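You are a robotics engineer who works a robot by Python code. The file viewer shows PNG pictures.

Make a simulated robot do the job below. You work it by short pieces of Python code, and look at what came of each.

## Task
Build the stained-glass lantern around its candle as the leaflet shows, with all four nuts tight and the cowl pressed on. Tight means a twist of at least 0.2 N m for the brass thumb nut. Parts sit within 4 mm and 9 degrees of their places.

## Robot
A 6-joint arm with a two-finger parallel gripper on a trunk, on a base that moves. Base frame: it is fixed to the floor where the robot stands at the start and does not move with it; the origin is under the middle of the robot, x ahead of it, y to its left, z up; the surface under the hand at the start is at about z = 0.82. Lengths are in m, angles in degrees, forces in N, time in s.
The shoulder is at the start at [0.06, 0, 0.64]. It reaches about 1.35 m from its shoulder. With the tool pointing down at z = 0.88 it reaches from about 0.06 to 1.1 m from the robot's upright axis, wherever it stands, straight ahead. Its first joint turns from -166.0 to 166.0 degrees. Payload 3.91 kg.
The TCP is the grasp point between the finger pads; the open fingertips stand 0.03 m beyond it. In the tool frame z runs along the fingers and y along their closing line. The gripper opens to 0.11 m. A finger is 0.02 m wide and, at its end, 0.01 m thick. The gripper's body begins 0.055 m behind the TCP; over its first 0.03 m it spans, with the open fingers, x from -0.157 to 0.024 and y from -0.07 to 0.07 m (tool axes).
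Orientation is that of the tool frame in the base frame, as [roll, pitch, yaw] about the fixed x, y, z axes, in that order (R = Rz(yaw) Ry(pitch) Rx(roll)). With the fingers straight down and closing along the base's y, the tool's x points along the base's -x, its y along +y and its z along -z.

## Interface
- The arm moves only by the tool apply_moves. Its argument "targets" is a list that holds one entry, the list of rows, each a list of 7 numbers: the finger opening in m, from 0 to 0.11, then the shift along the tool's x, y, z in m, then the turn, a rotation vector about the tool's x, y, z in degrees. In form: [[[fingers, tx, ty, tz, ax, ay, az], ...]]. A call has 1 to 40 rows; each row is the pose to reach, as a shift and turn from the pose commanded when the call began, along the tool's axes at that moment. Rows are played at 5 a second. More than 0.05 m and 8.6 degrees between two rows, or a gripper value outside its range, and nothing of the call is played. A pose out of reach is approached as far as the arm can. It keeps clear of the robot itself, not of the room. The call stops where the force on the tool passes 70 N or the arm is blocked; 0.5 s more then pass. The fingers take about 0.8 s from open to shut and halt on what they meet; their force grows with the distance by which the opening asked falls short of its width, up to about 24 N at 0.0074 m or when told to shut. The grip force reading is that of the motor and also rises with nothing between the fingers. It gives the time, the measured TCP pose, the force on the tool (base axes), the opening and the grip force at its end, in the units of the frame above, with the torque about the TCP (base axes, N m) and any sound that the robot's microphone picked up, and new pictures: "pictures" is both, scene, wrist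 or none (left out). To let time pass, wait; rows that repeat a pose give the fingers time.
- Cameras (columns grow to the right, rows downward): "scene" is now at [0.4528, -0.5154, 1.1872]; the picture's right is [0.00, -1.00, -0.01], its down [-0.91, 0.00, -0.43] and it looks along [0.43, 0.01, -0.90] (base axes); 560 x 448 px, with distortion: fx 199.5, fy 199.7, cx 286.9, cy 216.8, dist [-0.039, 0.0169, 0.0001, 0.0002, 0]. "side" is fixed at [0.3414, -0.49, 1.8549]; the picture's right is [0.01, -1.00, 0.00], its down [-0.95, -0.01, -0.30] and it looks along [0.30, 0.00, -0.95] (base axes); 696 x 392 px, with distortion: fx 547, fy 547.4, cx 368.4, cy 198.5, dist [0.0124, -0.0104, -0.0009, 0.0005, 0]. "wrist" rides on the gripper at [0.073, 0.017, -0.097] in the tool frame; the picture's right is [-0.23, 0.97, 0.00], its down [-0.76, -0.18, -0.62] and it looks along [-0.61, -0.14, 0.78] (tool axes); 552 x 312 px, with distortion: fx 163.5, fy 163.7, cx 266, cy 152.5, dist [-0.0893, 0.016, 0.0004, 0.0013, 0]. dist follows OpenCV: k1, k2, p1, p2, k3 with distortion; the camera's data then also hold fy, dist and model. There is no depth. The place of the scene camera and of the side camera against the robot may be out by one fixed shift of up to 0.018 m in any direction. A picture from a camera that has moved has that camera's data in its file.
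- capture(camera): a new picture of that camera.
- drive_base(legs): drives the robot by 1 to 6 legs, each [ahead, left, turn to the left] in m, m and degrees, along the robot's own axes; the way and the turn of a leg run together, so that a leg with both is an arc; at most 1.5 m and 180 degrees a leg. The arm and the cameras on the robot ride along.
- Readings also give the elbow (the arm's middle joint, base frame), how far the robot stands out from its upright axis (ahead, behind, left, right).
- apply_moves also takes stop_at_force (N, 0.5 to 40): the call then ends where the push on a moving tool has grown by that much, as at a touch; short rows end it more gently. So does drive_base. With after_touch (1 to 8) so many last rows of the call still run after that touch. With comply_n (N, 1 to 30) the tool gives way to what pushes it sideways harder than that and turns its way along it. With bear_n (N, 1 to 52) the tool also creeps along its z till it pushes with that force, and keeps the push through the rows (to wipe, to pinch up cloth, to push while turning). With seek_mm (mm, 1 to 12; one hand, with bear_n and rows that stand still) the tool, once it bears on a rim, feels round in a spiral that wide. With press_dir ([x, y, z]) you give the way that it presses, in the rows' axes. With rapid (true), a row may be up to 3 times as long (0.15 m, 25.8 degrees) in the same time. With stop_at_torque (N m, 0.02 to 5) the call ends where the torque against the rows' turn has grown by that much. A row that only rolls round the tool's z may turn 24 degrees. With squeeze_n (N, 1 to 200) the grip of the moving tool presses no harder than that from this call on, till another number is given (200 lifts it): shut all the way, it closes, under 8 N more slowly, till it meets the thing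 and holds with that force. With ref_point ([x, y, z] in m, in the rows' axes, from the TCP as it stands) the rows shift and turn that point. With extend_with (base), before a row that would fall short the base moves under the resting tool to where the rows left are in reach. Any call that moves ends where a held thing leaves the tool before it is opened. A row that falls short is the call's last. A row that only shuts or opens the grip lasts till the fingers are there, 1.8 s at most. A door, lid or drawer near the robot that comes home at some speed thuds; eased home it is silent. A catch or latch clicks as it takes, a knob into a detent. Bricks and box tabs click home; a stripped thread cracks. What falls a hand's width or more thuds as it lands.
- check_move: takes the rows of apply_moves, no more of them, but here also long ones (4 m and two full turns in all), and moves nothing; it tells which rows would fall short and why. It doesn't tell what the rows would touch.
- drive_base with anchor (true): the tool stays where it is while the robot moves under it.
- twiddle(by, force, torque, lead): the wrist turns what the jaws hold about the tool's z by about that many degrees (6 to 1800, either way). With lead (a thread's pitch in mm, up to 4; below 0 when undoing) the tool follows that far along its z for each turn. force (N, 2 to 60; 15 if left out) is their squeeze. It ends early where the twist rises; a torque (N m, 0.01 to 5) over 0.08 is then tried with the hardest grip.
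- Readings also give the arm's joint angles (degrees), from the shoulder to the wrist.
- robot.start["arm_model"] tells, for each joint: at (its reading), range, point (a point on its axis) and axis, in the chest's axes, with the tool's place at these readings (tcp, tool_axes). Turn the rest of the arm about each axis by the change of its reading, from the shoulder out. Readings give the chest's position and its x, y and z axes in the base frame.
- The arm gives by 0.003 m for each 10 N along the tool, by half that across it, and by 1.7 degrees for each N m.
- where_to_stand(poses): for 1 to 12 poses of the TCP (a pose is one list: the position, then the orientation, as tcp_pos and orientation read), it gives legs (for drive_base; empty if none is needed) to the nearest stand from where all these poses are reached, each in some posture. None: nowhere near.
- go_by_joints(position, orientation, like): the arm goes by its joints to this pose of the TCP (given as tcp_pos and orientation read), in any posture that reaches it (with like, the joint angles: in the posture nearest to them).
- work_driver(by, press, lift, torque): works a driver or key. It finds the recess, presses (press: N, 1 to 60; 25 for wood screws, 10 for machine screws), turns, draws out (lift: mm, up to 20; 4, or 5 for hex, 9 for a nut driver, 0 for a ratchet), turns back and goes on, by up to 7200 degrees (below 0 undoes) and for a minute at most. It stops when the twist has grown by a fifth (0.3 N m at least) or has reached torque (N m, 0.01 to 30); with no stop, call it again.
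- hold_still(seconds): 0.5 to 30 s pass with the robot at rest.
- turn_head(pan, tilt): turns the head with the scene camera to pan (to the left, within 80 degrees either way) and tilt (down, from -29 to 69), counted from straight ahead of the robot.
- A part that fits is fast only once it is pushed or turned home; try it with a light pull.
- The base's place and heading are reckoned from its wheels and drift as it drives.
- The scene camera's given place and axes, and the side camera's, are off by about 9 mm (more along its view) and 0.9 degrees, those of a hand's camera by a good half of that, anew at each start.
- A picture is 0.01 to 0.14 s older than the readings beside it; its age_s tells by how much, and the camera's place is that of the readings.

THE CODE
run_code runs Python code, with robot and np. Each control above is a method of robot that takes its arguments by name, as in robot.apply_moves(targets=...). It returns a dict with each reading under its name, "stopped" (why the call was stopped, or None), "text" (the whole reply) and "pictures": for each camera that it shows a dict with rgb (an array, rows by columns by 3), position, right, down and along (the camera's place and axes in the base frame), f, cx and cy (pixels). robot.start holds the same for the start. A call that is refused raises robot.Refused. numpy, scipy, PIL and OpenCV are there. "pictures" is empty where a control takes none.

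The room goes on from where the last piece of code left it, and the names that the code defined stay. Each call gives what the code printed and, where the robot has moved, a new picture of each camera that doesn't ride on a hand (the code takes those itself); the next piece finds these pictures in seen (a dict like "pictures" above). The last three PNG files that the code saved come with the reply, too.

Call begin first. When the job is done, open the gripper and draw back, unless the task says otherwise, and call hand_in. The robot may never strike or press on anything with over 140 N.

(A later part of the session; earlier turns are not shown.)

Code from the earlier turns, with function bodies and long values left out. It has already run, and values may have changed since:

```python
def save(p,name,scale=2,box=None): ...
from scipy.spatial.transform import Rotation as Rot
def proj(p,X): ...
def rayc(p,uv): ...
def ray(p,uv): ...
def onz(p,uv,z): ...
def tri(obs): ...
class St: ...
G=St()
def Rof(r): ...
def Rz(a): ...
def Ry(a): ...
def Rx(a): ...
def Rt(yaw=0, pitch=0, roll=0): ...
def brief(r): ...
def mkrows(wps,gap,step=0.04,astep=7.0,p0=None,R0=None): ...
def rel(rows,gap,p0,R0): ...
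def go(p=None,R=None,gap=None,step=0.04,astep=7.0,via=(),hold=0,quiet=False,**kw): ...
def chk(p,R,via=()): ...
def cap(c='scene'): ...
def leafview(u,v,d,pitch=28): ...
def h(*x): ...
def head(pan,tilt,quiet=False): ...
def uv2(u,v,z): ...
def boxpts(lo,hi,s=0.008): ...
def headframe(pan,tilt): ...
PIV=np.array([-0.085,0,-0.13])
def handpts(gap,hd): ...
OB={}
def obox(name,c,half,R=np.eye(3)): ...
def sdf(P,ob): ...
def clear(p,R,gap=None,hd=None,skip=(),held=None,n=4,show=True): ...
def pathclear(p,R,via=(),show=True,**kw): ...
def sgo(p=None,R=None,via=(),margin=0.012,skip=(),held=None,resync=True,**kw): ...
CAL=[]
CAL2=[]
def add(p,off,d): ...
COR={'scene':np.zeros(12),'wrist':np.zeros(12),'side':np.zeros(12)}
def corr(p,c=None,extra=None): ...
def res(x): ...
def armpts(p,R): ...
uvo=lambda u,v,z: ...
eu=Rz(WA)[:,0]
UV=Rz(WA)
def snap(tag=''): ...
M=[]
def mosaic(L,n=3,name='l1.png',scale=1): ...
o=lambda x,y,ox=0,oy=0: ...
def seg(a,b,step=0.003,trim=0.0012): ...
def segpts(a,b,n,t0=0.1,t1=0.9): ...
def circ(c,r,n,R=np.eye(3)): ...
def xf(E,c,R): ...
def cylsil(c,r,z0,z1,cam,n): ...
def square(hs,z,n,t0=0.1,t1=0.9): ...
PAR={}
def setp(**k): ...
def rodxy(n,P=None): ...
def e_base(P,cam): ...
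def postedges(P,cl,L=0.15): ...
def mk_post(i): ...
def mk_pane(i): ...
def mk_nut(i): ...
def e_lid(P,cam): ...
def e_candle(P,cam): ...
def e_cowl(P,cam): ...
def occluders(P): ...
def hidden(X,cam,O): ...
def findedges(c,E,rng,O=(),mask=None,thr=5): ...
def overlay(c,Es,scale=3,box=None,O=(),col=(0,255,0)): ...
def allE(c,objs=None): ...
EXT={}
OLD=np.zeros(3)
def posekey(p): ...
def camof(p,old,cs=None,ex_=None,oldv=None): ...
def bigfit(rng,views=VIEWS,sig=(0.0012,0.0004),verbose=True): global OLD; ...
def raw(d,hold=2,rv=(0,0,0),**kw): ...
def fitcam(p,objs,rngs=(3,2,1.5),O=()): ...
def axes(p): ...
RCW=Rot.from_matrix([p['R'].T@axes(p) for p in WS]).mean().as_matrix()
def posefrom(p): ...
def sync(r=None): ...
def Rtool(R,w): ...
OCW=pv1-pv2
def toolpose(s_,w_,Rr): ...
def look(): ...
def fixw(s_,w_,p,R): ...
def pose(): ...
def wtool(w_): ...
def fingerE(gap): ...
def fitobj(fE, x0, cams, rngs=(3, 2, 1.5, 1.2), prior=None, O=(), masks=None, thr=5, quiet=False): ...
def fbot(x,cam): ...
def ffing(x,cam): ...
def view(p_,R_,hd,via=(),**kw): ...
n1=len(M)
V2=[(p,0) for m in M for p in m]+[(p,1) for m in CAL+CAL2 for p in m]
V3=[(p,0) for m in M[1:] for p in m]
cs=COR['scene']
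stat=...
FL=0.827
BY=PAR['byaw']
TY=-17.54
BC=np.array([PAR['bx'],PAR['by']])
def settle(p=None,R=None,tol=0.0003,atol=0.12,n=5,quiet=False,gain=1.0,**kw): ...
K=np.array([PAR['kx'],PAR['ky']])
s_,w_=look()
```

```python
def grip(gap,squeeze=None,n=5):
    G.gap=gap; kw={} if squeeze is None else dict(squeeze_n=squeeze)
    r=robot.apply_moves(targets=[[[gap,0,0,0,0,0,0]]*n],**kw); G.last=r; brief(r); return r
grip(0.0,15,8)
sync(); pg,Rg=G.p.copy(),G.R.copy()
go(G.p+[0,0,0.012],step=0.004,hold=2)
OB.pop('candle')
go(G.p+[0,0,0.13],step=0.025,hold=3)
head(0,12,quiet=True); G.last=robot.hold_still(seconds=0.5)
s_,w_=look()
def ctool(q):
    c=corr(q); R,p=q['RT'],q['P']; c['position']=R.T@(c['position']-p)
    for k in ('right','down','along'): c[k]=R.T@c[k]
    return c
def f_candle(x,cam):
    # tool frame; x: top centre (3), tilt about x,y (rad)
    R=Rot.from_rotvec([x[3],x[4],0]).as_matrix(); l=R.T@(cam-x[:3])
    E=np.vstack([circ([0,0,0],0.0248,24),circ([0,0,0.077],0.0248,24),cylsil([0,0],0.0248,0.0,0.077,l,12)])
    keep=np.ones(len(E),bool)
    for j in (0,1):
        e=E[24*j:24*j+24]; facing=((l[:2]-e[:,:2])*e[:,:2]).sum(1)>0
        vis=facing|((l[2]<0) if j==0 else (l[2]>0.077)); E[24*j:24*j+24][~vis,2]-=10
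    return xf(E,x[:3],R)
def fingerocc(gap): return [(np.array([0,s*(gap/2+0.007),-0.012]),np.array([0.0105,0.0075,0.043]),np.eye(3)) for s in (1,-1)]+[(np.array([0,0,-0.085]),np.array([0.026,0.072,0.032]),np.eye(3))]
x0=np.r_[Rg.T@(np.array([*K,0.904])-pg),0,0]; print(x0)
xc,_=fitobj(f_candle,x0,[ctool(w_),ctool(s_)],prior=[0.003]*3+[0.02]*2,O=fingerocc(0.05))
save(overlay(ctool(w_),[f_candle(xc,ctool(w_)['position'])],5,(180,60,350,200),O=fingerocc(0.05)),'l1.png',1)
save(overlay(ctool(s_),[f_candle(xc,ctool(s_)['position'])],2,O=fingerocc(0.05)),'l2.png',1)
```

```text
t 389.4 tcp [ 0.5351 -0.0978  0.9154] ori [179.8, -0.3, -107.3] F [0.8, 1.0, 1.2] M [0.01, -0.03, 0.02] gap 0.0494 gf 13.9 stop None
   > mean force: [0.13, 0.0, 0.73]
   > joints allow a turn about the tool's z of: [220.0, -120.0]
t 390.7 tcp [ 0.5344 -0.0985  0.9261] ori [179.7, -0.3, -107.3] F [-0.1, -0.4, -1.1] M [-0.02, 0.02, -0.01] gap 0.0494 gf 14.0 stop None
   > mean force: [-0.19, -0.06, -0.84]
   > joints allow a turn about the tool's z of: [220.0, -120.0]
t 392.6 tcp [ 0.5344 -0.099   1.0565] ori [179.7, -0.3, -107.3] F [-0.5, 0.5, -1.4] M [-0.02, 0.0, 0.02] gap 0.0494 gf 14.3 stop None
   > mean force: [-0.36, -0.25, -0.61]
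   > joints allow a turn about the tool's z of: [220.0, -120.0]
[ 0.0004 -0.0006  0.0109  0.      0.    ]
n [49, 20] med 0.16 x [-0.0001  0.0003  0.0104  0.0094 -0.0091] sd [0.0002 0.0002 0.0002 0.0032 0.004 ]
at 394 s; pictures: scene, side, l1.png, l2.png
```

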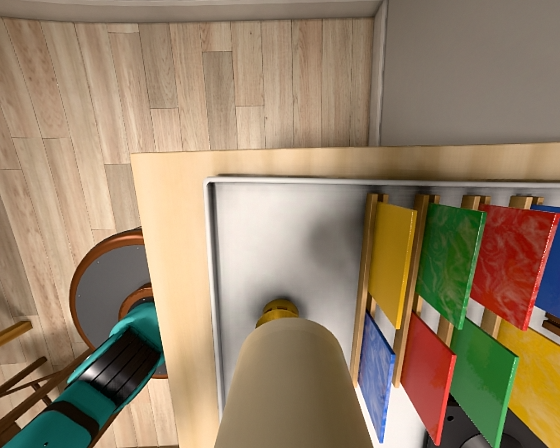

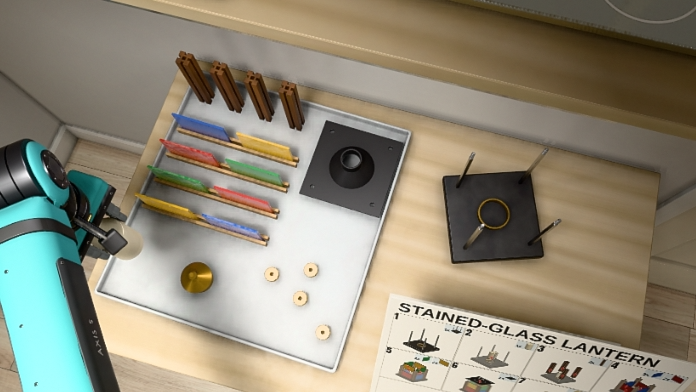

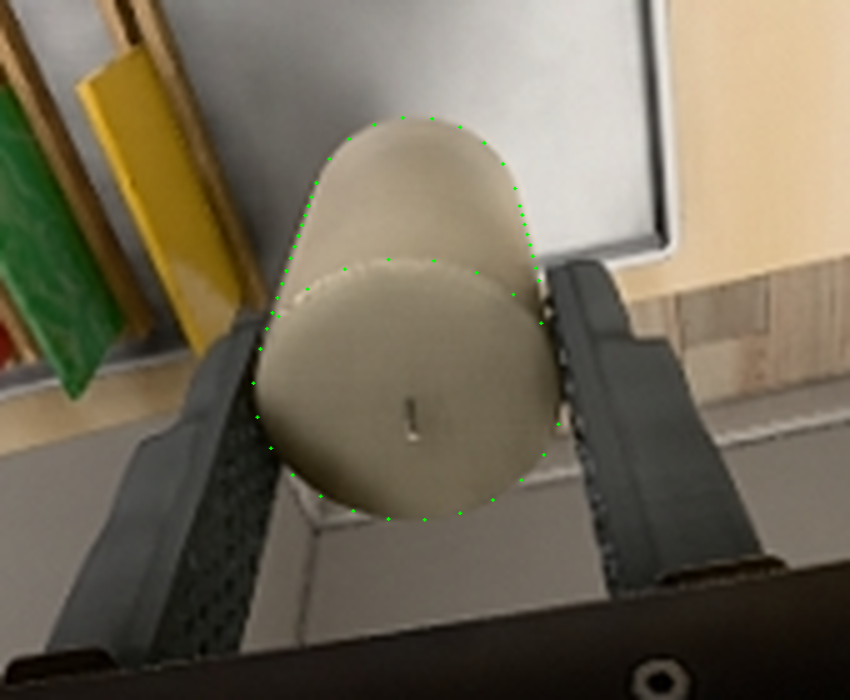

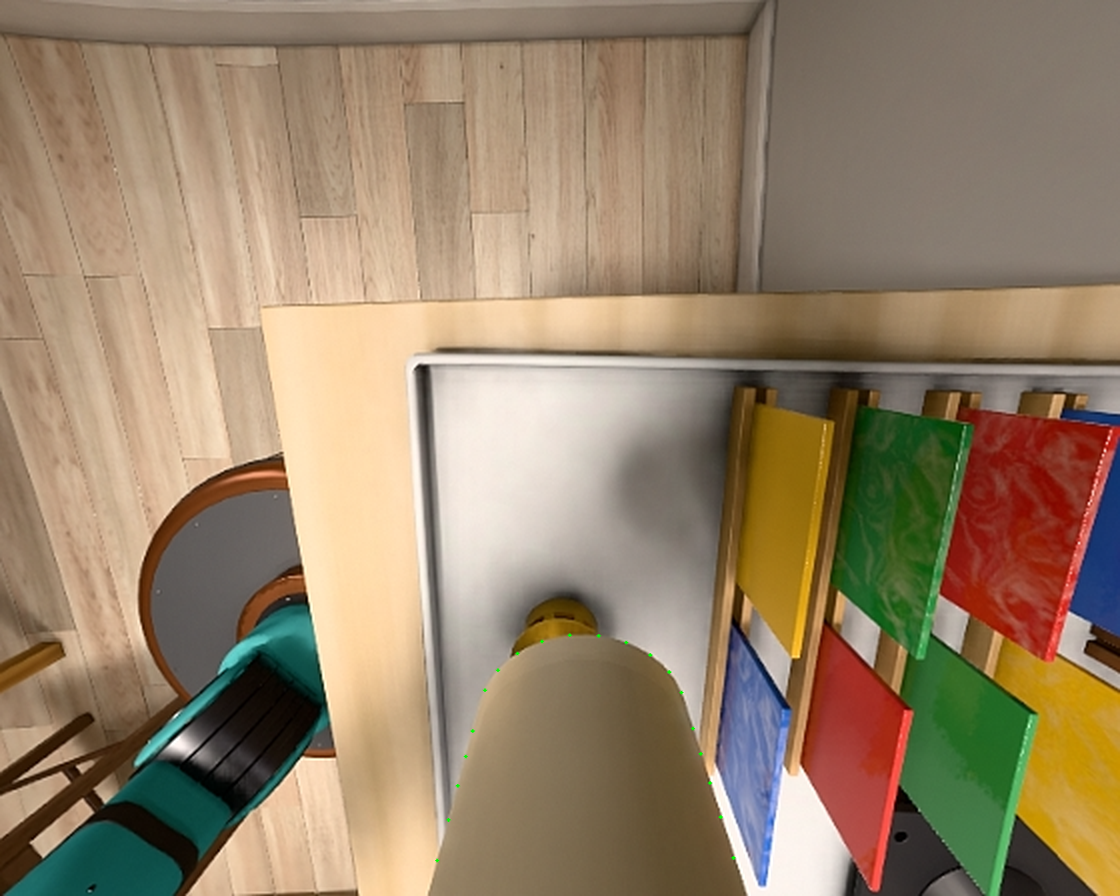

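```python
head(0,0,quiet=True)
cb=xc[:3]+Rot.from_rotvec([xc[3],xc[4],0]).apply([0,0,0.077]); print(cb)
held=boxpts([-0.025,-0.025,0.01],[0.025,0.025,0.088])
Rc=Rt(BY+90)
G.gap=0.0
pc=np.array([*BC,0.840])-Rc@cb; print(pc); clear(pc,Rc,gap=0.06,n=8)
_hp=handpts
def handpts(gap,hd): return _hp(max(gap,G.last['finger_gap']) if gap<0.001 else gap,hd)
sgo(pc+[0,0,0.13],Rc,via=[((0.6,-0.35,1.06),Rt(85)),((0.612,-0.58,1.06),Rc)],held=held,quiet=True)
sgo(pc+[0,0,0.03],Rc,held=held,step=0.02,margin=0.008,hold=2)
settle(pc+[0,0,0.02],Rc,tol=0.0005,atol=0.5,gain=0.8)
s_,w_=look(); save(overlay(corr(w_),allE(corr(w_),['base']),4,(150,20,400,200)),'l1.png',1)
```

```text
[-0.0008 -0.0005  0.0874]
[ 0.62   -0.7197  0.9274]
[(0.0105, 'wcam', 'rodD'), (0.0251, 'head', 'rodC'), (0.026, 'head', 'rodA'), (0.0322, 'body', 'rodB'), (0.0322, 'body', 'rodD'), (0.0338, 'body', 'rodA'), (0.0338, 'body', 'rodC'), (0.0448, 'forearm', 'easel')]
t 401.8 tcp [ 0.6206 -0.7156  0.9568] ori [179.9, 0.2, -86.5] F [0.2, -0.3, -0.4] M [-0.01, 0.01, -0.03] gap 0.0494 gf 14.2 stop None
   > mean force: [0.23, 0.13, -1.81]
   > joints allow a turn about the tool's z of: [290.0, -40.0]
settled 3 [-0.23  0.29  0.29] ang [-0.12  0.19 -0.03]
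at 406 s; pictures: scene, side, l1.png
```

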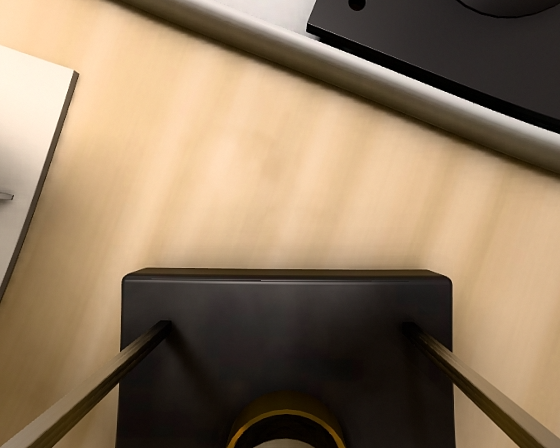

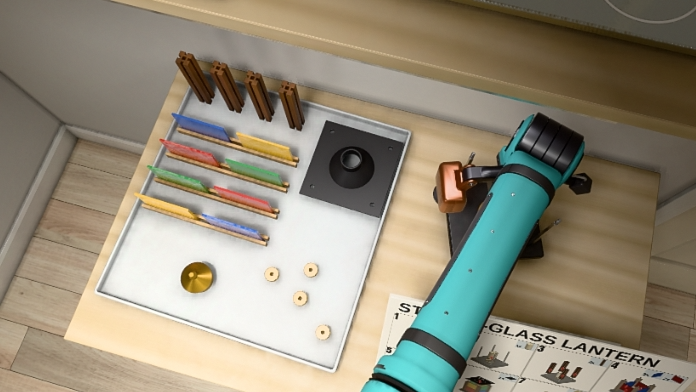

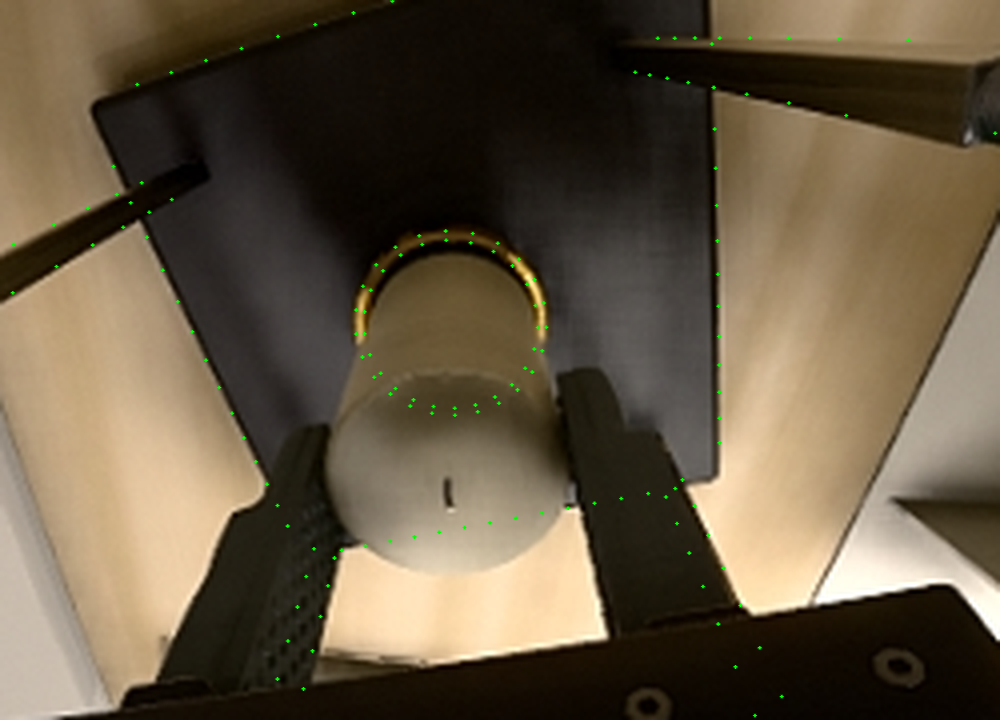

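```python
def mean_force(t=0.8):
    r=robot.hold_still(seconds=t); G.last=r
    return np.array(r['mean force']) if 'mean force' in r else np.array(r['wrist_force'])
F0=mean_force(); print(F0)
r=go(G.p+[0,0,-0.024],step=0.002,stop_at_force=3.5)
F=mean_force(); sync(); print(F-F0,G.p,G.p+G.R@cb)
s_,w_=look(); save(w_,'l1.png',4,(150,20,400,200))
```

```text
[-0.08 -0.5  -1.04]
t 409.6 tcp [ 0.6203 -0.7204  0.9316] ori [179.8, -0.1, -86.4] F [-0.2, -0.3, -1.3] M [-0.01, -0.01, 0.03] gap 0.0494 gf 14.5 stop stopped in row 12: the force on the tool changed by as much as was asked; the commanded pose now lies on the row's line, as far along as the tool got
   > joints allow a turn about the tool's z of: [290.0, -40.0]
   > stopped in row 12: the force on the tool changed by as much as was asked; the commanded pose now lies on the row's line, as far along as the tool got
[-0.1   0.7  -0.35] [ 0.6202 -0.72    0.9311] [ 0.6203 -0.7194  0.8437]
at 410 s; pictures: scene, side, l1.png
```

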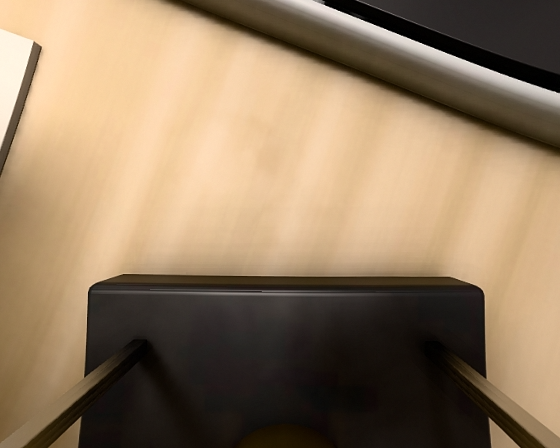

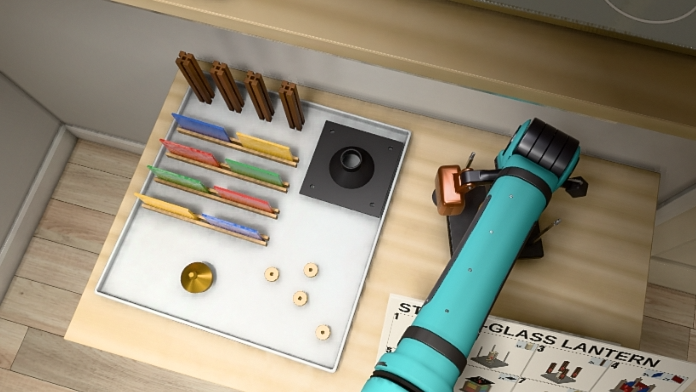

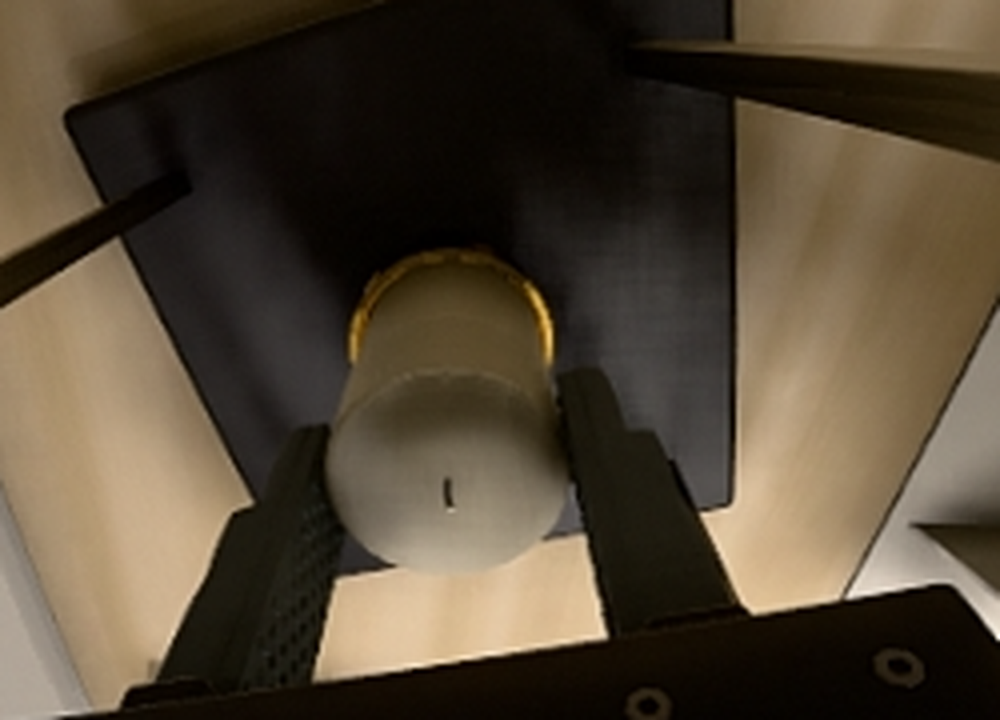

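```python
for k in range(5):
    raw([0,0,-0.0006],hold=1); F=mean_force(); sync(); print(F-F0,G.p+G.R@cb)
    if F[2]-F0[2]>1.5: break
grip(0.066,n=5)
sync(); sgo(G.p+[0,0,0.13],step=0.02,margin=0.005,hold=2)
obox('candle',[*BC,0.885],[0.025,0.025,0.043],Rz(BY))
sgo((0.62,-0.80,1.09),Rc,quiet=True); G.last=robot.hold_still(seconds=0.5); s_,w_=look()
def f_c2(x,cam): return circ(x,0.0248,24)
fitobj(f_c2,[*BC,0.9195],[corr(s_),corr(w_)],prior=[0.003]*3); print(BC)
e=fitcam(s_,['base']); print(e[3:]*1000,np.degrees(e[:3]))
```

```text
[0.74 0.87 1.88] [ 0.62   -0.7195  0.8436]
t 413.1 tcp [ 0.6202 -0.7207  0.9303] ori [179.7, -0.1, -86.2] F [0.3, 0.0, 0.7] M [0.04, 0.01, 0.05] gap 0.0666 gf 0.1 stop None
   > mean force: [0.07, 0.03, 0.24]
   > joints allow a turn about the tool's z of: [290.0, -40.0]
t 415.1 tcp [ 0.6199 -0.7191  1.0603] ori [179.7, -0.1, -86.2] F [-0.2, 0.7, -0.2] M [0.0, -0.04, 0.03] gap 0.0666 gf 0.0 stop None
   > mean force: [0.08, 0.09, 0.48]
   > joints allow a turn about the tool's z of: [290.0, -40.0]
n [24, 24] med 0.15 x [ 0.6199 -0.7193  0.9198] sd [0.0001 0.0001 0.0004]
[ 0.6204 -0.7189]
[-0.394   0.0489 -0.162 ] [-0.0138 -0.0911 -0.0046]
at 417 s; pictures: scene, side
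```

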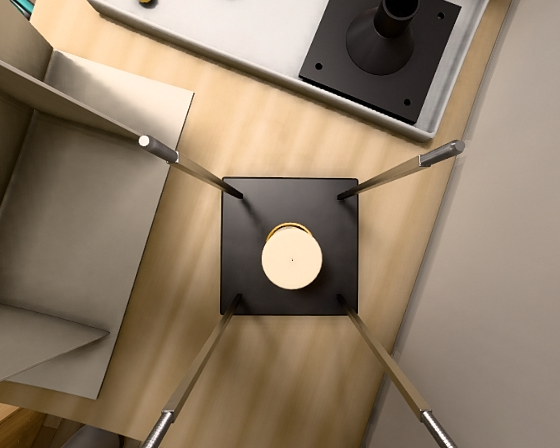

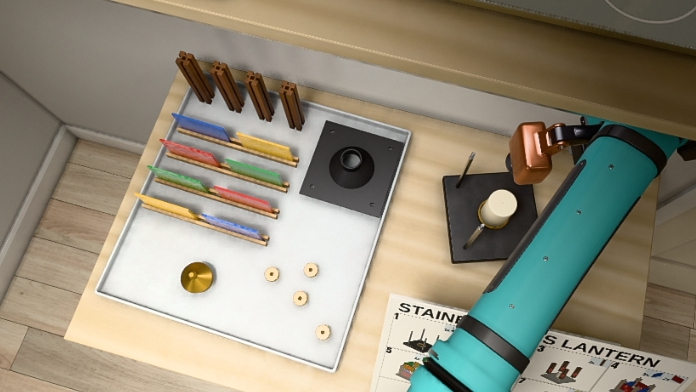

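```python
BZ=0.8428
def f_tip(x,cam): return np.vstack([circ([*rodxy(n),x[0]],x[1],12) for n in 'ABCD'])
cams=[camof(M[j][0],0) for j in (9,10,11,12,20)]+[corr(s_)]
xt,_=fitobj(f_tip,[1.0115,0.0018],cams,rngs=(4,3,2,2),prior=[0.003,0.001])
def crop_at(c,X,half=22,scale=8,Es=()):
    u=proj(c,X)[0]; box=(int(u[0]-half),int(u[1]-half),int(u[0]-half)+2*half,int(u[1]-half)+2*half)
    return overlay(c,Es,scale,box)
ims=[]
for j,n in [(11,'A'),(12,'C'),(20,'A'),(20,'C'),(10,'A'),(19,'C')]:
    c=camof(M[j][0],0); ims.append(crop_at(c,[*rodxy(n),1.0],32,7,[f_tip(xt,None),xf(square(0.0028,0.99,4,0,1),np.r_[rodxy(n),0],Rz(BY))]))
mosaic(ims)
# plan
PL=0.149
def postpose(xy,ztop,yaw,th,d,e=0.0):
    R=Rt(yaw,th); return np.array([*xy,ztop-d])-R[:,2]*e,R
for th in (20,25,30,35,40):
  for hd in ((80,30),(-80,30)):
    p_,R_=postpose((PAR['p0x'],PAR['p0y']),0.976,TY,th,0.03); a1=clear(p_,R_,gap=0.04,hd=hd,skip=[('fingers','post0')],show=False)[:3]
    print(th,hd,a1)
  p_,R_=postpose(rodxy('B'),1.014+PL,BY-90,th,0.03); print('   B high',clear(p_,R_,gap=0.024,hd=(0,0),show=False)[:2])
  p_,R_=postpose(rodxy('B'),BZ+PL,BY-90,th,0.03); print('   B low',clear(p_,R_,gap=0.024,hd=(0,0),skip=[('fingers','rodB')],show=False)[:3])
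```

```text
n [10, 39, 21, 41, 47, 23] med 0.45 x [1.0103 0.002 ] sd [0. 0.]
20 (80, 30) [(0.0013, 'head', 'wall'), (0.0149, 'fingers', 'post1'), (0.0227, 'body', 'post0')]
20 (-80, 30) [(0.006, 'head', 'wall'), (0.0149, 'fingers', 'post1'), (0.0227, 'body', 'post0')]
   B high [(0.0173, 'wrist', 'shelf'), (0.0205, 'wrist', 'brk0')]
   B low [(-0.0005, 'wcam', 'rodA'), (0.007, 'body', 'rodB'), (0.0286, 'head', 'wall')]
25 (80, 30) [(0.0116, 'head', 'wall'), (0.0149, 'fingers', 'post1'), (0.0228, 'body', 'post0')]
25 (-80, 30) [(0.0149, 'fingers', 'post1'), (0.0163, 'head', 'wall'), (0.0228, 'body', 'post0')]
   B high [(0.0223, 'wrist', 'shelf'), (0.0293, 'forearm', 'lamp')]
   B low [(-0.0003, 'wcam', 'rodA'), (0.0086, 'body', 'rodB'), (0.0303, 'head', 'wall')]
30 (80, 30) [(0.0149, 'fingers', 'post1'), (0.0223, 'head', 'wall'), (0.0232, 'body', 'post1')]
30 (-80, 30) [(0.0149, 'fingers', 'post1'), (0.0232, 'body', 'post1'), (0.0233, 'body', 'post0')]
   B high [(0.0287, 'wrist', 'shelf'), (0.0323, 'head', 'wall')]
   B low [(-0.0005, 'wcam', 'rodA'), (0.0101, 'body', 'rodB'), (0.0323, 'head', 'wall')]
35 (80, 30) [(0.0149, 'fingers', 'post1'), (0.0235, 'body', 'post1'), (0.0236, 'body', 'post0')]
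35 (-80, 30) [(0.0149, 'fingers', 'post1'), (0.0235, 'body', 'post1'), (0.0236, 'body', 'post0')]
   B high [(0.0346, 'head', 'wall'), (0.0364, 'wrist', 'shelf')]
   B low [(-0.0005, 'wcam', 'rodA'), (0.0124, 'body', 'rodB'), (0.0271, 'body', 'rodA')]
40 (80, 30) [(0.0149, 'fingers', 'post1'), (0.0243, 'body', 'post1'), (0.0244, 'body', 'post0')]
40 (-80, 30) [(0.0149, 'fingers', 'post1'), (0.0243, 'body', 'post1'), (0.0244, 'body', 'post0')]
   B high [(0.0371, 'head', 'wall'), (0.0447, 'head', 'upr0')]
   B low [(-0.0005, 'wcam', 'rodA'), (0.0158, 'body', 'rodB'), (0.0177, 'body', 'rodA')]
at 417 s; pictures: l1.png
```

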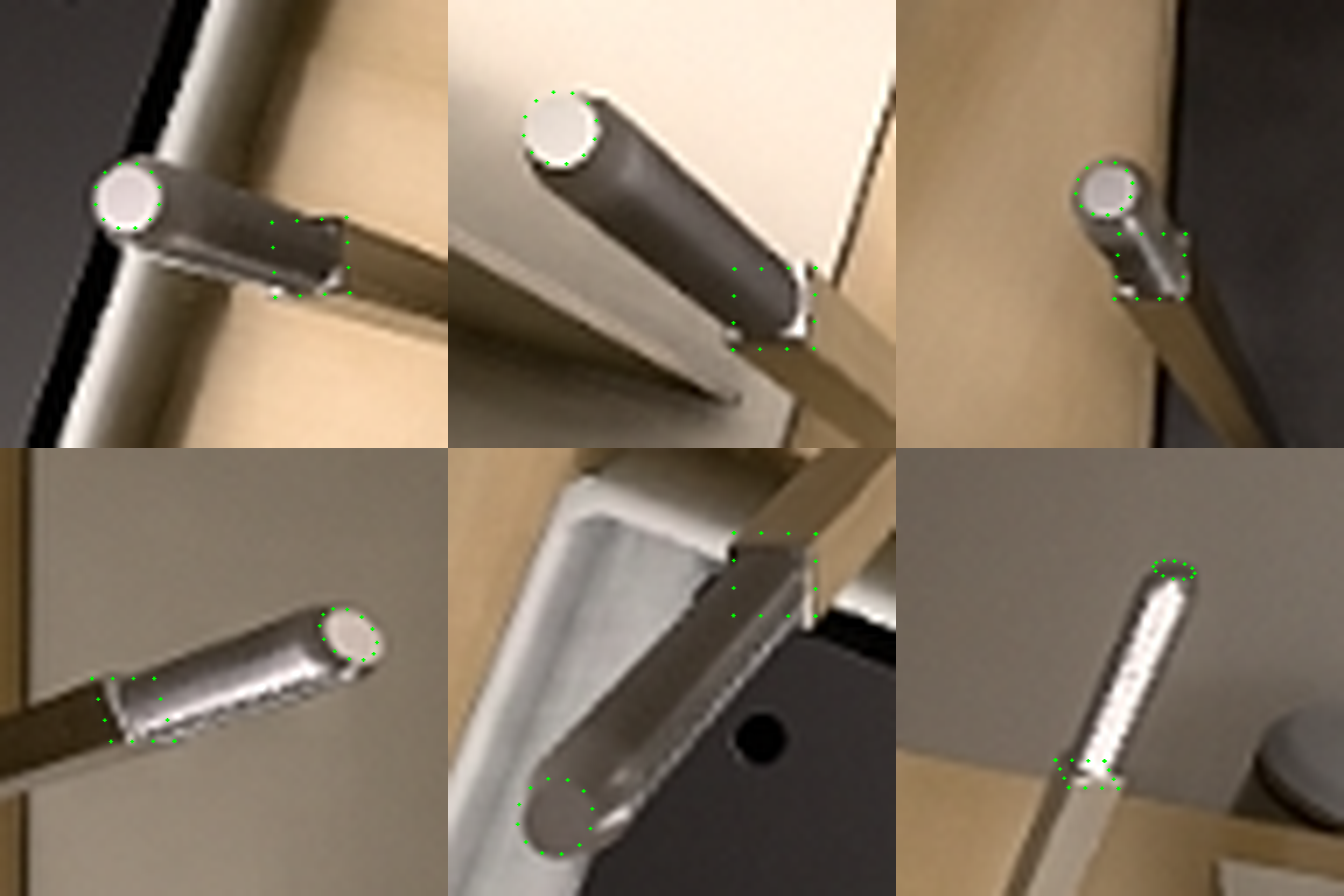

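```python
for n in 'ABCD':
  for yaw in (BY-90,BY,BY+90):
    for th in (28,35):
      res_=[]
      for hd in ((0,0),(80,25),(-80,25)):
        best=[]
        for zt in np.linspace(1.014+PL,BZ+PL,7):
            p_,R_=postpose(rodxy(n),zt,yaw,th,0.025); best+=clear(p_,R_,gap=0.04,hd=hd,skip=[('fingers','rod'+n),('body','rod'+n)],show=False)[:1]
        res_.append(min(best))
      print(n,round(yaw),th,res_)
```

```text
A -86 28 [(0.0185, 'wrist', 'lamp'), (0.0144, 'head', 'wall'), (0.0185, 'wrist', 'lamp')]
A -86 35 [(0.0223, 'fingers', 'candle'), (0.0198, 'head', 'wall'), (0.0223, 'fingers', 'candle')]
A 4 28 [(-0.0004, 'wcam', 'rodC'), (-0.0004, 'wcam', 'rodC'), (-0.0004, 'wcam', 'rodC')]
A 4 35 [(-0.0005, 'wcam', 'rodC'), (-0.0005, 'wcam', 'rodC'), (-0.0005, 'wcam', 'rodC')]
A 94 28 [(-0.0004, 'wcam', 'rodB'), (-0.0004, 'wcam', 'rodB'), (-0.0004, 'wcam', 'rodB')]
A 94 35 [(-0.0005, 'wcam', 'rodB'), (-0.0005, 'wcam', 'rodB'), (-0.0005, 'wcam', 'rodB')]
B -86 28 [(-0.0004, 'wcam', 'rodA'), (-0.0235, 'head', 'wall'), (-0.0004, 'wcam', 'rodA')]
B -86 35 [(-0.0005, 'wcam', 'rodA'), (-0.0182, 'head', 'wall'), (-0.0005, 'wcam', 'rodA')]
B 4 28 [(-0.0168, 'head', 'wall'), (-0.0004, 'wcam', 'rodD'), (-0.0004, 'wcam', 'rodD')]
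B 4 35 [(-0.0075, 'head', 'wall'), (-0.0005, 'wcam', 'rodD'), (-0.0005, 'wcam', 'rodD')]
B 94 28 [(0.0067, 'upper', 'easelback'), (0.0067, 'upper', 'easelback'), (-0.0216, 'head', 'wall')]
B 94 35 [(-0.0036, 'upper', 'easelback'), (-0.0036, 'upper', 'easelback'), (-0.0281, 'head', 'wall')]
C -86 28 [(0.0164, 'wrist', 'lamp'), (0.0164, 'wrist', 'lamp'), (0.0164, 'wrist', 'lamp')]
C -86 35 [(0.0186, 'body', 'easelback'), (0.0186, 'body', 'easelback'), (0.0186, 'body', 'easelback')]
C 4 28 [(-0.0035, 'wcam', 'easel'), (-0.0035, 'wcam', 'easel'), (-0.0035, 'wcam', 'easel')]
C 4 35 [(-0.0096, 'wrist', 'easel'), (-0.0096, 'wrist', 'easel'), (-0.0096, 'wrist', 'easel')]
C 94 28 [(-0.0004, 'wcam', 'rodD'), (-0.0004, 'wcam', 'rodD'), (-0.0004, 'wcam', 'rodD')]
C 94 35 [(-0.0005, 'wcam', 'rodD'), (-0.0005, 'wcam', 'rodD'), (-0.0005, 'wcam', 'rodD')]
D -86 28 [(-0.0004, 'wcam', 'rodC'), (-0.0004, 'wcam', 'rodC'), (-0.0004, 'wcam', 'rodC')]
D -86 35 [(-0.0005, 'wcam', 'rodC'), (-0.0005, 'wcam', 'rodC'), (-0.0005, 'wcam', 'rodC')]
D 4 28 [(0.0114, 'wcam', 'easelback'), (0.0114, 'wcam', 'easelback'), (0.0114, 'wcam', 'easelback')]
D 4 35 [(-0.0039, 'wcam', 'easelback'), (-0.0039, 'wcam', 'easelback'), (-0.0039, 'wcam', 'easelback')]
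D 94 28 [(0.0212, 'fingers', 'candle'), (0.0212, 'fingers', 'candle'), (0.0212, 'fingers', 'candle')]
D 94 35 [(0.0223, 'fingers', 'candle'), (0.0223, 'fingers', 'candle'), (0.0223, 'fingers', 'candle')]
at 417 s; pictures: none, as the robot has not moved
```

```python
c6=camof(M[6][0],0); c11=camof(M[11][0],0); c12=camof(M[12][0],0); c13=camof(M[13][0],0); c10=camof(M[10][0],0)
print('table back edge',onz(c6,[(100,249.8),(400,251.5)],0.823)@UV, onz(c11,[(1652-1120,631-448),(1300-1120,533-448)],0.823)@UV)
c19=camof(M[19][0],0)
print('easel plate corner',onz(c13,[(178,182)],0.825)@UV,onz(c12,[(194,83),(104,385)],0.825)@UV)
print('strut toe',onz(c13,[(150,244)],0.826)@UV,onz(c12,[(113,324)],0.826)@UV)
w0=corr(CAL2[0][1]); w1=corr(CAL2[1][1]); print('strut top',tri([(w0,(97,171)),(w1,(601-552,106))])[0]@UV)
OB.pop('easelback')
for j,(u0,u1,zt) in enumerate([(0.46,0.50,0.93),(0.50,0.54,1.0),(0.54,0.58,0.94),(0.58,0.625,0.885)]):
    obox('strut%d'%j,uv2((u0+u1)/2,-0.60,(zt+0.82)/2),[(u1-u0)/2,0.14,(zt-0.82)/2],UV)
obox('wall',uv2(0.968+0.1,-0.3,1.2),[0.1,2,1.2],UV)
for th in (25,28,32):
  for hd in ((0,0),(0,-20)):
    best={}
    for zt in np.linspace(1.014+PL,BZ+PL,7):
        p_,R_=postpose(rodxy('B'),zt,BY+90,th,0.025)
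        for d,k,o_ in clear(p_,R_,gap=0.04,hd=hd,skip=[('fingers','rodB'),('body','rodB')],show=False)[:8]: best[(k,o_)]=min(d,best.get((k,o_),9))
    print(th,hd,sorted((d,k) for k,d in best.items())[:6])
p_,R_=postpose(rodxy('B'),1.014+PL,BY+90,28,0.025); sync(); chk(p_,R_)
```

```text
table back edge [[ 0.964   0.1484  0.823 ]
 [ 0.9623 -0.2459  0.823 ]] [[ 0.9581 -0.8391  0.823 ]
 [ 0.9632 -0.3294  0.823 ]]
easel plate corner [[ 0.5981 -0.3873  0.825 ]] [[ 0.5977 -0.3891  0.825 ]
 [ 0.6148 -0.7998  0.825 ]]
strut toe [[ 0.5904 -0.4698  0.826 ]] [[ 0.6002 -0.7228  0.826 ]]
strut top [ 0.5322 -0.4719  1.0284]
25 (0, 0) [(0.0089, ('wrist', 'brk0')), (0.0148, ('wrist', 'upr0')), (0.0188, ('head', 'rodA')), (0.0199, ('body', 'wall')), (0.0203, ('wrist', 'shelf')), (0.021, ('fingers', 'candle'))]
25 (0, -20) [(0.0089, ('wrist', 'brk0')), (0.0148, ('wrist', 'upr0')), (0.0199, ('body', 'wall')), (0.0203, ('wrist', 'shelf')), (0.021, ('fingers', 'candle')), (0.0218, ('wrist', 'wall'))]
28 (0, 0) [(0.0177, ('wrist', 'upr0')), (0.0178, ('wrist', 'brk0')), (0.0183, ('body', 'wall')), (0.0186, ('wrist', 'wall')), (0.0208, ('forearm', 'switch')), (0.0208, ('wrist', 'switch'))]
28 (0, -20) [(0.0177, ('wrist', 'upr0')), (0.0178, ('wrist', 'brk0')), (0.0183, ('body', 'wall')), (0.0186, ('wrist', 'wall')), (0.0208, ('forearm', 'switch')), (0.0208, ('wrist', 'switch'))]
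32 (0, 0) [(0.0119, ('forearm', 'switch')), (0.0119, ('wrist', 'switch')), (0.0146, ('wrist', 'wall')), (0.0162, ('body', 'wall')), (0.0194, ('forearm0', 'easel')), (0.0218, ('fingers', 'candle'))]
32 (0, -20) [(0.0119, ('forearm', 'switch')), (0.0119, ('wrist', 'switch')), (0.0146, ('wrist', 'wall')), (0.0162, ('body', 'wall')), (0.0194, ('forearm0', 'easel')), (0.0218, ('fingers', 'candle'))]
would fall short: row 2 (row 2: joint 5 at its end (1 is at the shoulder); short by 0.023 m and 7.0 degrees; no clear posture reaches the last pose from here; it does with the base 0.071 m ahead and -0.071 to the left; it does with the tool turned by [1.0, -13.0, -7.0] degrees about the base axes; with extend_with the robot looks for a place from which the rows are in reach)
at 417 s; pictures: scene, side
```

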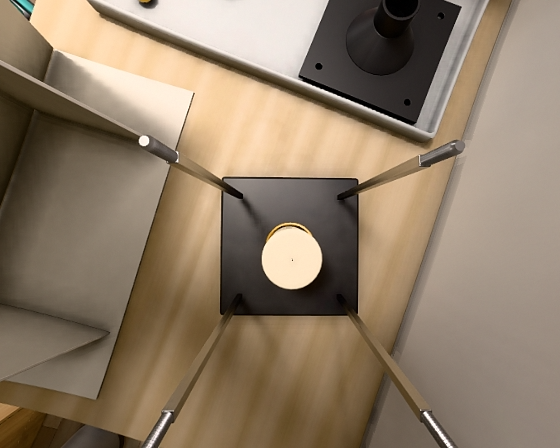

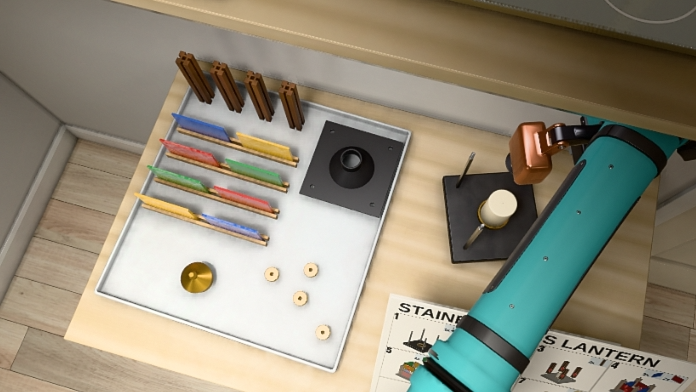

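```python
_WC=None
def _hp(gap,hd):
    P={}
    f=boxpts([-0.01,gap/2,0.01],[0.01,gap/2+0.010,0.03],0.005); f2=boxpts([-0.011,gap/2,-0.055],[0.011,gap/2+0.016,0.01],0.006)
    f=np.vstack([f,f2]); P['fingers']=np.vstack([f,f*[1,-1,1]])
    P['body']=np.vstack([boxpts([-0.024,-0.07,-0.12],[0.024,0.07,-0.055]),boxpts([-0.04,-0.04,-0.16],[0.04,0.04,-0.11],0.015)])
    P['wcam']=np.vstack([OCW+boxpts([-0.018,-0.018,-0.03],[0.018,0.018,0.002],0.005)@RCW.T,boxpts([0.03,0.0,-0.14],[0.08,0.025,-0.11])])
    H=headframe(*hd)
    P['head']=np.vstack([PIV+boxpts([0.035,-0.052,-0.04],[0.12,0.002,0.04])@H.T,PIV+boxpts([-0.015,-0.02,-0.015],[0.06,0.02,0.015]),PIV+boxpts([0,-0.015,-0.015],[0.04,0.015,0.015])@H.T])
    return P
def safehead(pan,tilt):
    sync(); h0=np.array(G.last['head pan, tilt'])
    if np.abs(h0-[pan,tilt]).max()<1.5: return
    for a_ in np.linspace(0,1,6):
        for b_ in np.linspace(0,1,6):
            o_=[x for x in clear(G.p,G.R,hd=h0+(np.array([pan,tilt])-h0)*[a_,b_],show=False) if x[1]=='head']
            assert o_[0][0]>0.01,o_[:2]
    r=head(pan,tilt,quiet=True)
    if r['stopped']: print(r['text'])
def post_approach(i,th=30,d=0.03):
    xy=(PAR['p%dx'%i],PAR['p%dy'%i]); p_,R_=postpose(xy,0.976,TY,th,d)
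    pre=p_+[0,0,0.075]-eu*0.08
    sgo(uv2(0.72,-0.22,1.06),Rt(TY,10),gap=0.046,quiet=True)
    safehead(-80,30)
    sgo(pre,R_,quiet=True)
    sgo(p_+[0,0,0.065],R_,quiet=True,step=0.025); settle(p_+[0,0,0.065],R_,tol=0.001,atol=1,n=2,quiet=True)
    sgo(p_,R_,skip=[('fingers','post%d'%i)],step=0.012,margin=0.008,quiet=True,stop_at_force=6)
    settle(p_,R_,tol=0.0004,atol=0.35,gain=0.8,n=6)
    return p_,R_
sgo((0.62,-0.55,1.09),Rt(60),quiet=True)
p_,R_=post_approach(3)
s_,w_=look(); print(G.last['head pan, tilt']); save(overlay(corr(w_),allE(corr(w_),['post3','post2']),2.5),'l1.png',1)
```

```text
Traceback (most recent call last):
  File "code44", line 32, in <module>
    p_,R_=post_approach(3)
          ~~~~~~~~~~~~~^^^
  File "code44", line 27, in post_approach
    sgo(p_+[0,0,0.065],R_,quiet=True,step=0.025); settle(p_+[0,0,0.065],R_,tol=0.001,atol=1,n=2,quiet=True)
    ~~~^^^^^^^^^^^^^^^^^^^^^^^^^^^^^^^^^^^^^^^^^
  File "code12", line 75, in sgo
    if out[0][0]<margin: raise RuntimeError('too near: %s'%out[:4])
                         ^^^^^^^^^^^^^^^^^^^^^^^^^^^^^^^^^^^^^^^^^^
RuntimeError: too near: [(0.0117, 'fingers', 'post3'), (0.0204, 'fingers', 'post2'), (0.0395, 'head', 'wall'), (0.069, 'fingers', 'wall')]
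at 426 s; pictures: scene, side
```

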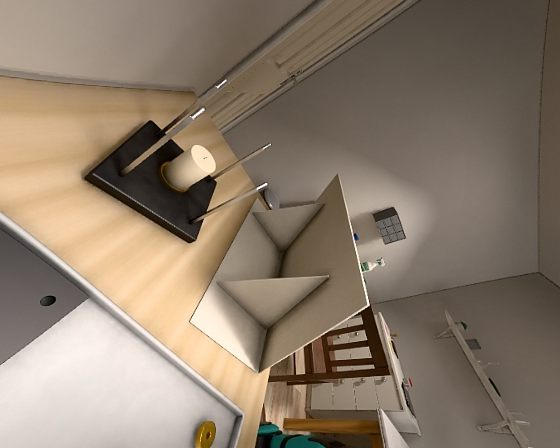

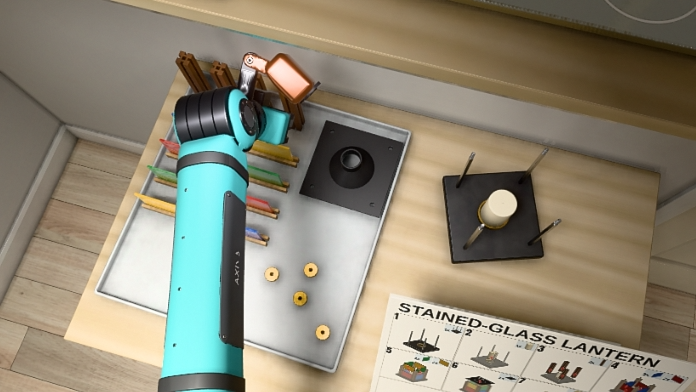

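```python
def post_approach(i,th=30,d=0.03,first=True):
    xy=(PAR['p%dx'%i],PAR['p%dy'%i]); p_,R_=postpose(xy,0.976,TY,th,d); sk=[('fingers','post%d'%i)]
    pre=p_+[0,0,0.075]-eu*0.08
    if first:
        sgo(uv2(0.72,-0.22,1.06),Rt(TY,10),gap=0.046,quiet=True)
        safehead(-80,30)
    sgo(pre,R_,quiet=True)
    sgo(p_+[0,0,0.065],R_,quiet=True,step=0.025,skip=sk); settle(p_+[0,0,0.065],R_,tol=0.001,atol=1,n=2,quiet=True)
    sgo(p_,R_,skip=sk,step=0.012,margin=0.008,quiet=True,stop_at_force=6)
    settle(p_,R_,tol=0.0004,atol=0.35,gain=0.8,n=6)
    return p_,R_
p_,R_=post_approach(3,first=False)
s_,w_=look(); print(G.last['head pan, tilt']); save(overlay(corr(w_),allE(corr(w_),['post3','post2']),2.5),'l1.png',1)
```

```text
settled 2 [ 0.34 -0.37  0.05] ang [ 0.07 -0.11  0.3 ]
[-79.9, 29.9]
at 436 s; pictures: scene, side, l1.png
```

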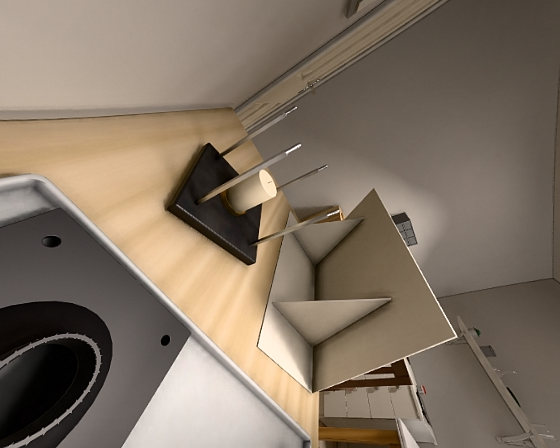

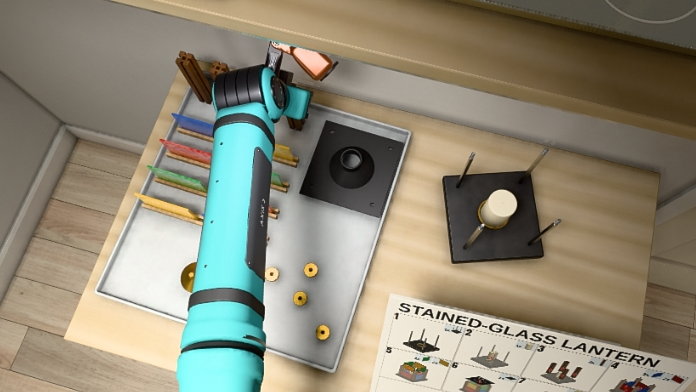

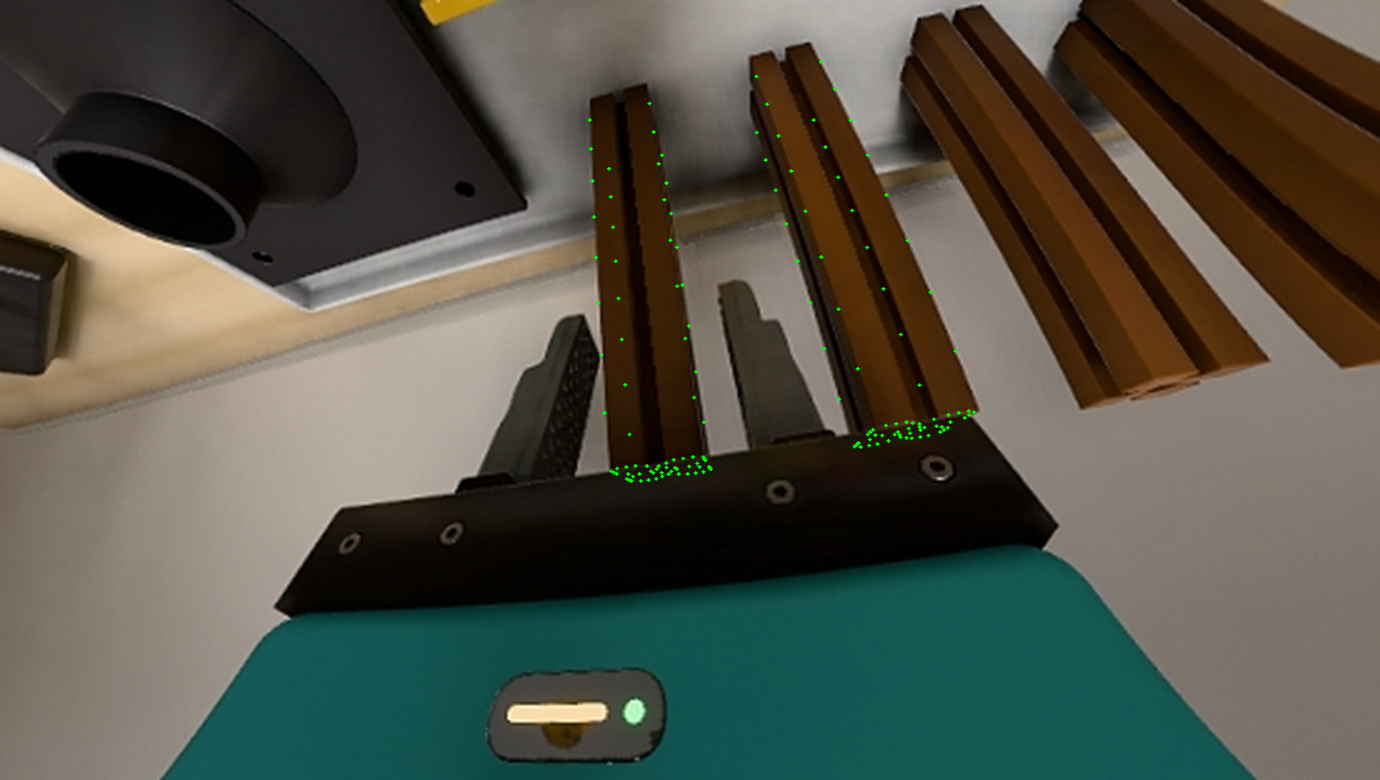

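```python
def f_post(x,cam):
    # x: bottom centre in tool frame, rotvec on top of nominal frame G.Rp (post z up)
    R=Rot.from_rotvec(x[3:6]).as_matrix()@G.Rp; l=R.T@(cam-x[:3]); h_=0.012; g=0.0025; E=[]
    far=np.array([0,0,0,0,0,0.]); 
    for k in range(4):
        Rk=Rz(90*k); lk=Rk.T@l; face=lk[0]>h_+0.004; nxt=lk[1]>h_
        e=[segpts([h_,h_,0],[h_,h_,0.135],14,0.03,0.97)]; vis=[(lk[0]>h_)!=nxt or (face and lk[1]>h_+0.02)]
        for s in (1,-1):
            e.append(segpts([h_,s*g,0],[h_,s*h_,0],4,0.2,0.8)); vis.append(face)
        for s in (1,-1):
            e.append(segpts([h_,s*g,0],[h_,s*g,0.135],10,0.03,0.97)); vis.append(face and abs(lk[1])<0.5*lk[0])
        for q,v in zip(e,vis):
            q=xf(q,np.zeros(3),Rk)
            if not v: q[:,:3]=l+(l-q[:,:3])
            E.append(q)
    return xf(np.vstack(E),x[:3],R)
def measure_post(x0,show=True):
    G.last=robot.hold_still(seconds=0.5); s_,w_=look(); cs,cw=ctool(s_),ctool(w_); O=fingerocc(0.024)
    x,sd=fitobj(f_post,x0,[cw,cs],prior=[0.003]*3+[0.02,0.03,0.02],O=O,rngs=(4,3,2,1.5),thr=4)
    if show:
        u=proj(cs,x[:3])[0].astype(int)
        save(np.hstack([overlay(cw,[f_post(x,cw['position'])],4,(190,0,340,200),O=O),overlay(cs,[f_post(x,cs['position'])],4,(u[0]-80,min(u[1]-50,248),u[0]+80,min(u[1]-50,248)+200),O=O)]),'l1.png',1)
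    return x
def post_take(i):
    grip(0.0,6,7); grip(0.0,200,4); sync()
    bot=np.array([PAR['p%dx'%i],PAR['p%dy'%i],FL]); G.Rp=G.R.T@Rz(TY); x0=np.r_[G.R.T@(bot-G.p),0,0,0]
    OB.pop('post%d'%i); G.held=boxpts([-0.012,-0.012,0],[0.012,0.012,PL])@G.Rp.T+x0[:3]
    go(G.p+[0,0,0.012],step=0.004,quiet=True)
    sgo(G.p+[0,0,0.085]-eu*0.02,held=G.held,step=0.025,margin=0.008,skip=[('held','table')],quiet=True)
    sgo(uv2(0.76,-0.30,1.08),G.R,held=G.held,via=[(G.p+[0,0,0.02]-eu*0.07,G.R)],quiet=True)
    safehead(0,-8)
    print('expected',x0[:3]); return x0
x0=post_take(3); xp=measure_post(x0)
```

```text
t 438.8 tcp [ 0.8128 -0.3421  0.9462] ori [-180.0, 29.9, 162.4] F [-0.2, -0.3, 1.1] M [0.01, -0.02, -0.02] gap 0.0237 gf 7.6 stop None
   > mean force: [-0.08, -0.04, 0.64]
   > joints allow a turn about the tool's z of: [140.0, -200.0]
t 439.7 tcp [ 0.8129 -0.3423  0.9462] ori [179.9, 29.8, 162.4] F [-0.3, 0.8, 2.7] M [0.09, 0.01, 0.04] gap 0.0237 gf 23.0 stop None
   > mean force: [0.03, 0.56, 1.77]
   > joints allow a turn about the tool's z of: [140.0, -200.0]
expected [ 0.0592 -0.0002  0.1033]
n [71] med 0.26 x [ 0.0575  0.0006  0.1026  0.0117 -0.0283  0.0173] sd [0.0002 0.0002 0.0019 0.0044 0.0134 0.0078]
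at 447 s; pictures: scene, side, l1.png
```

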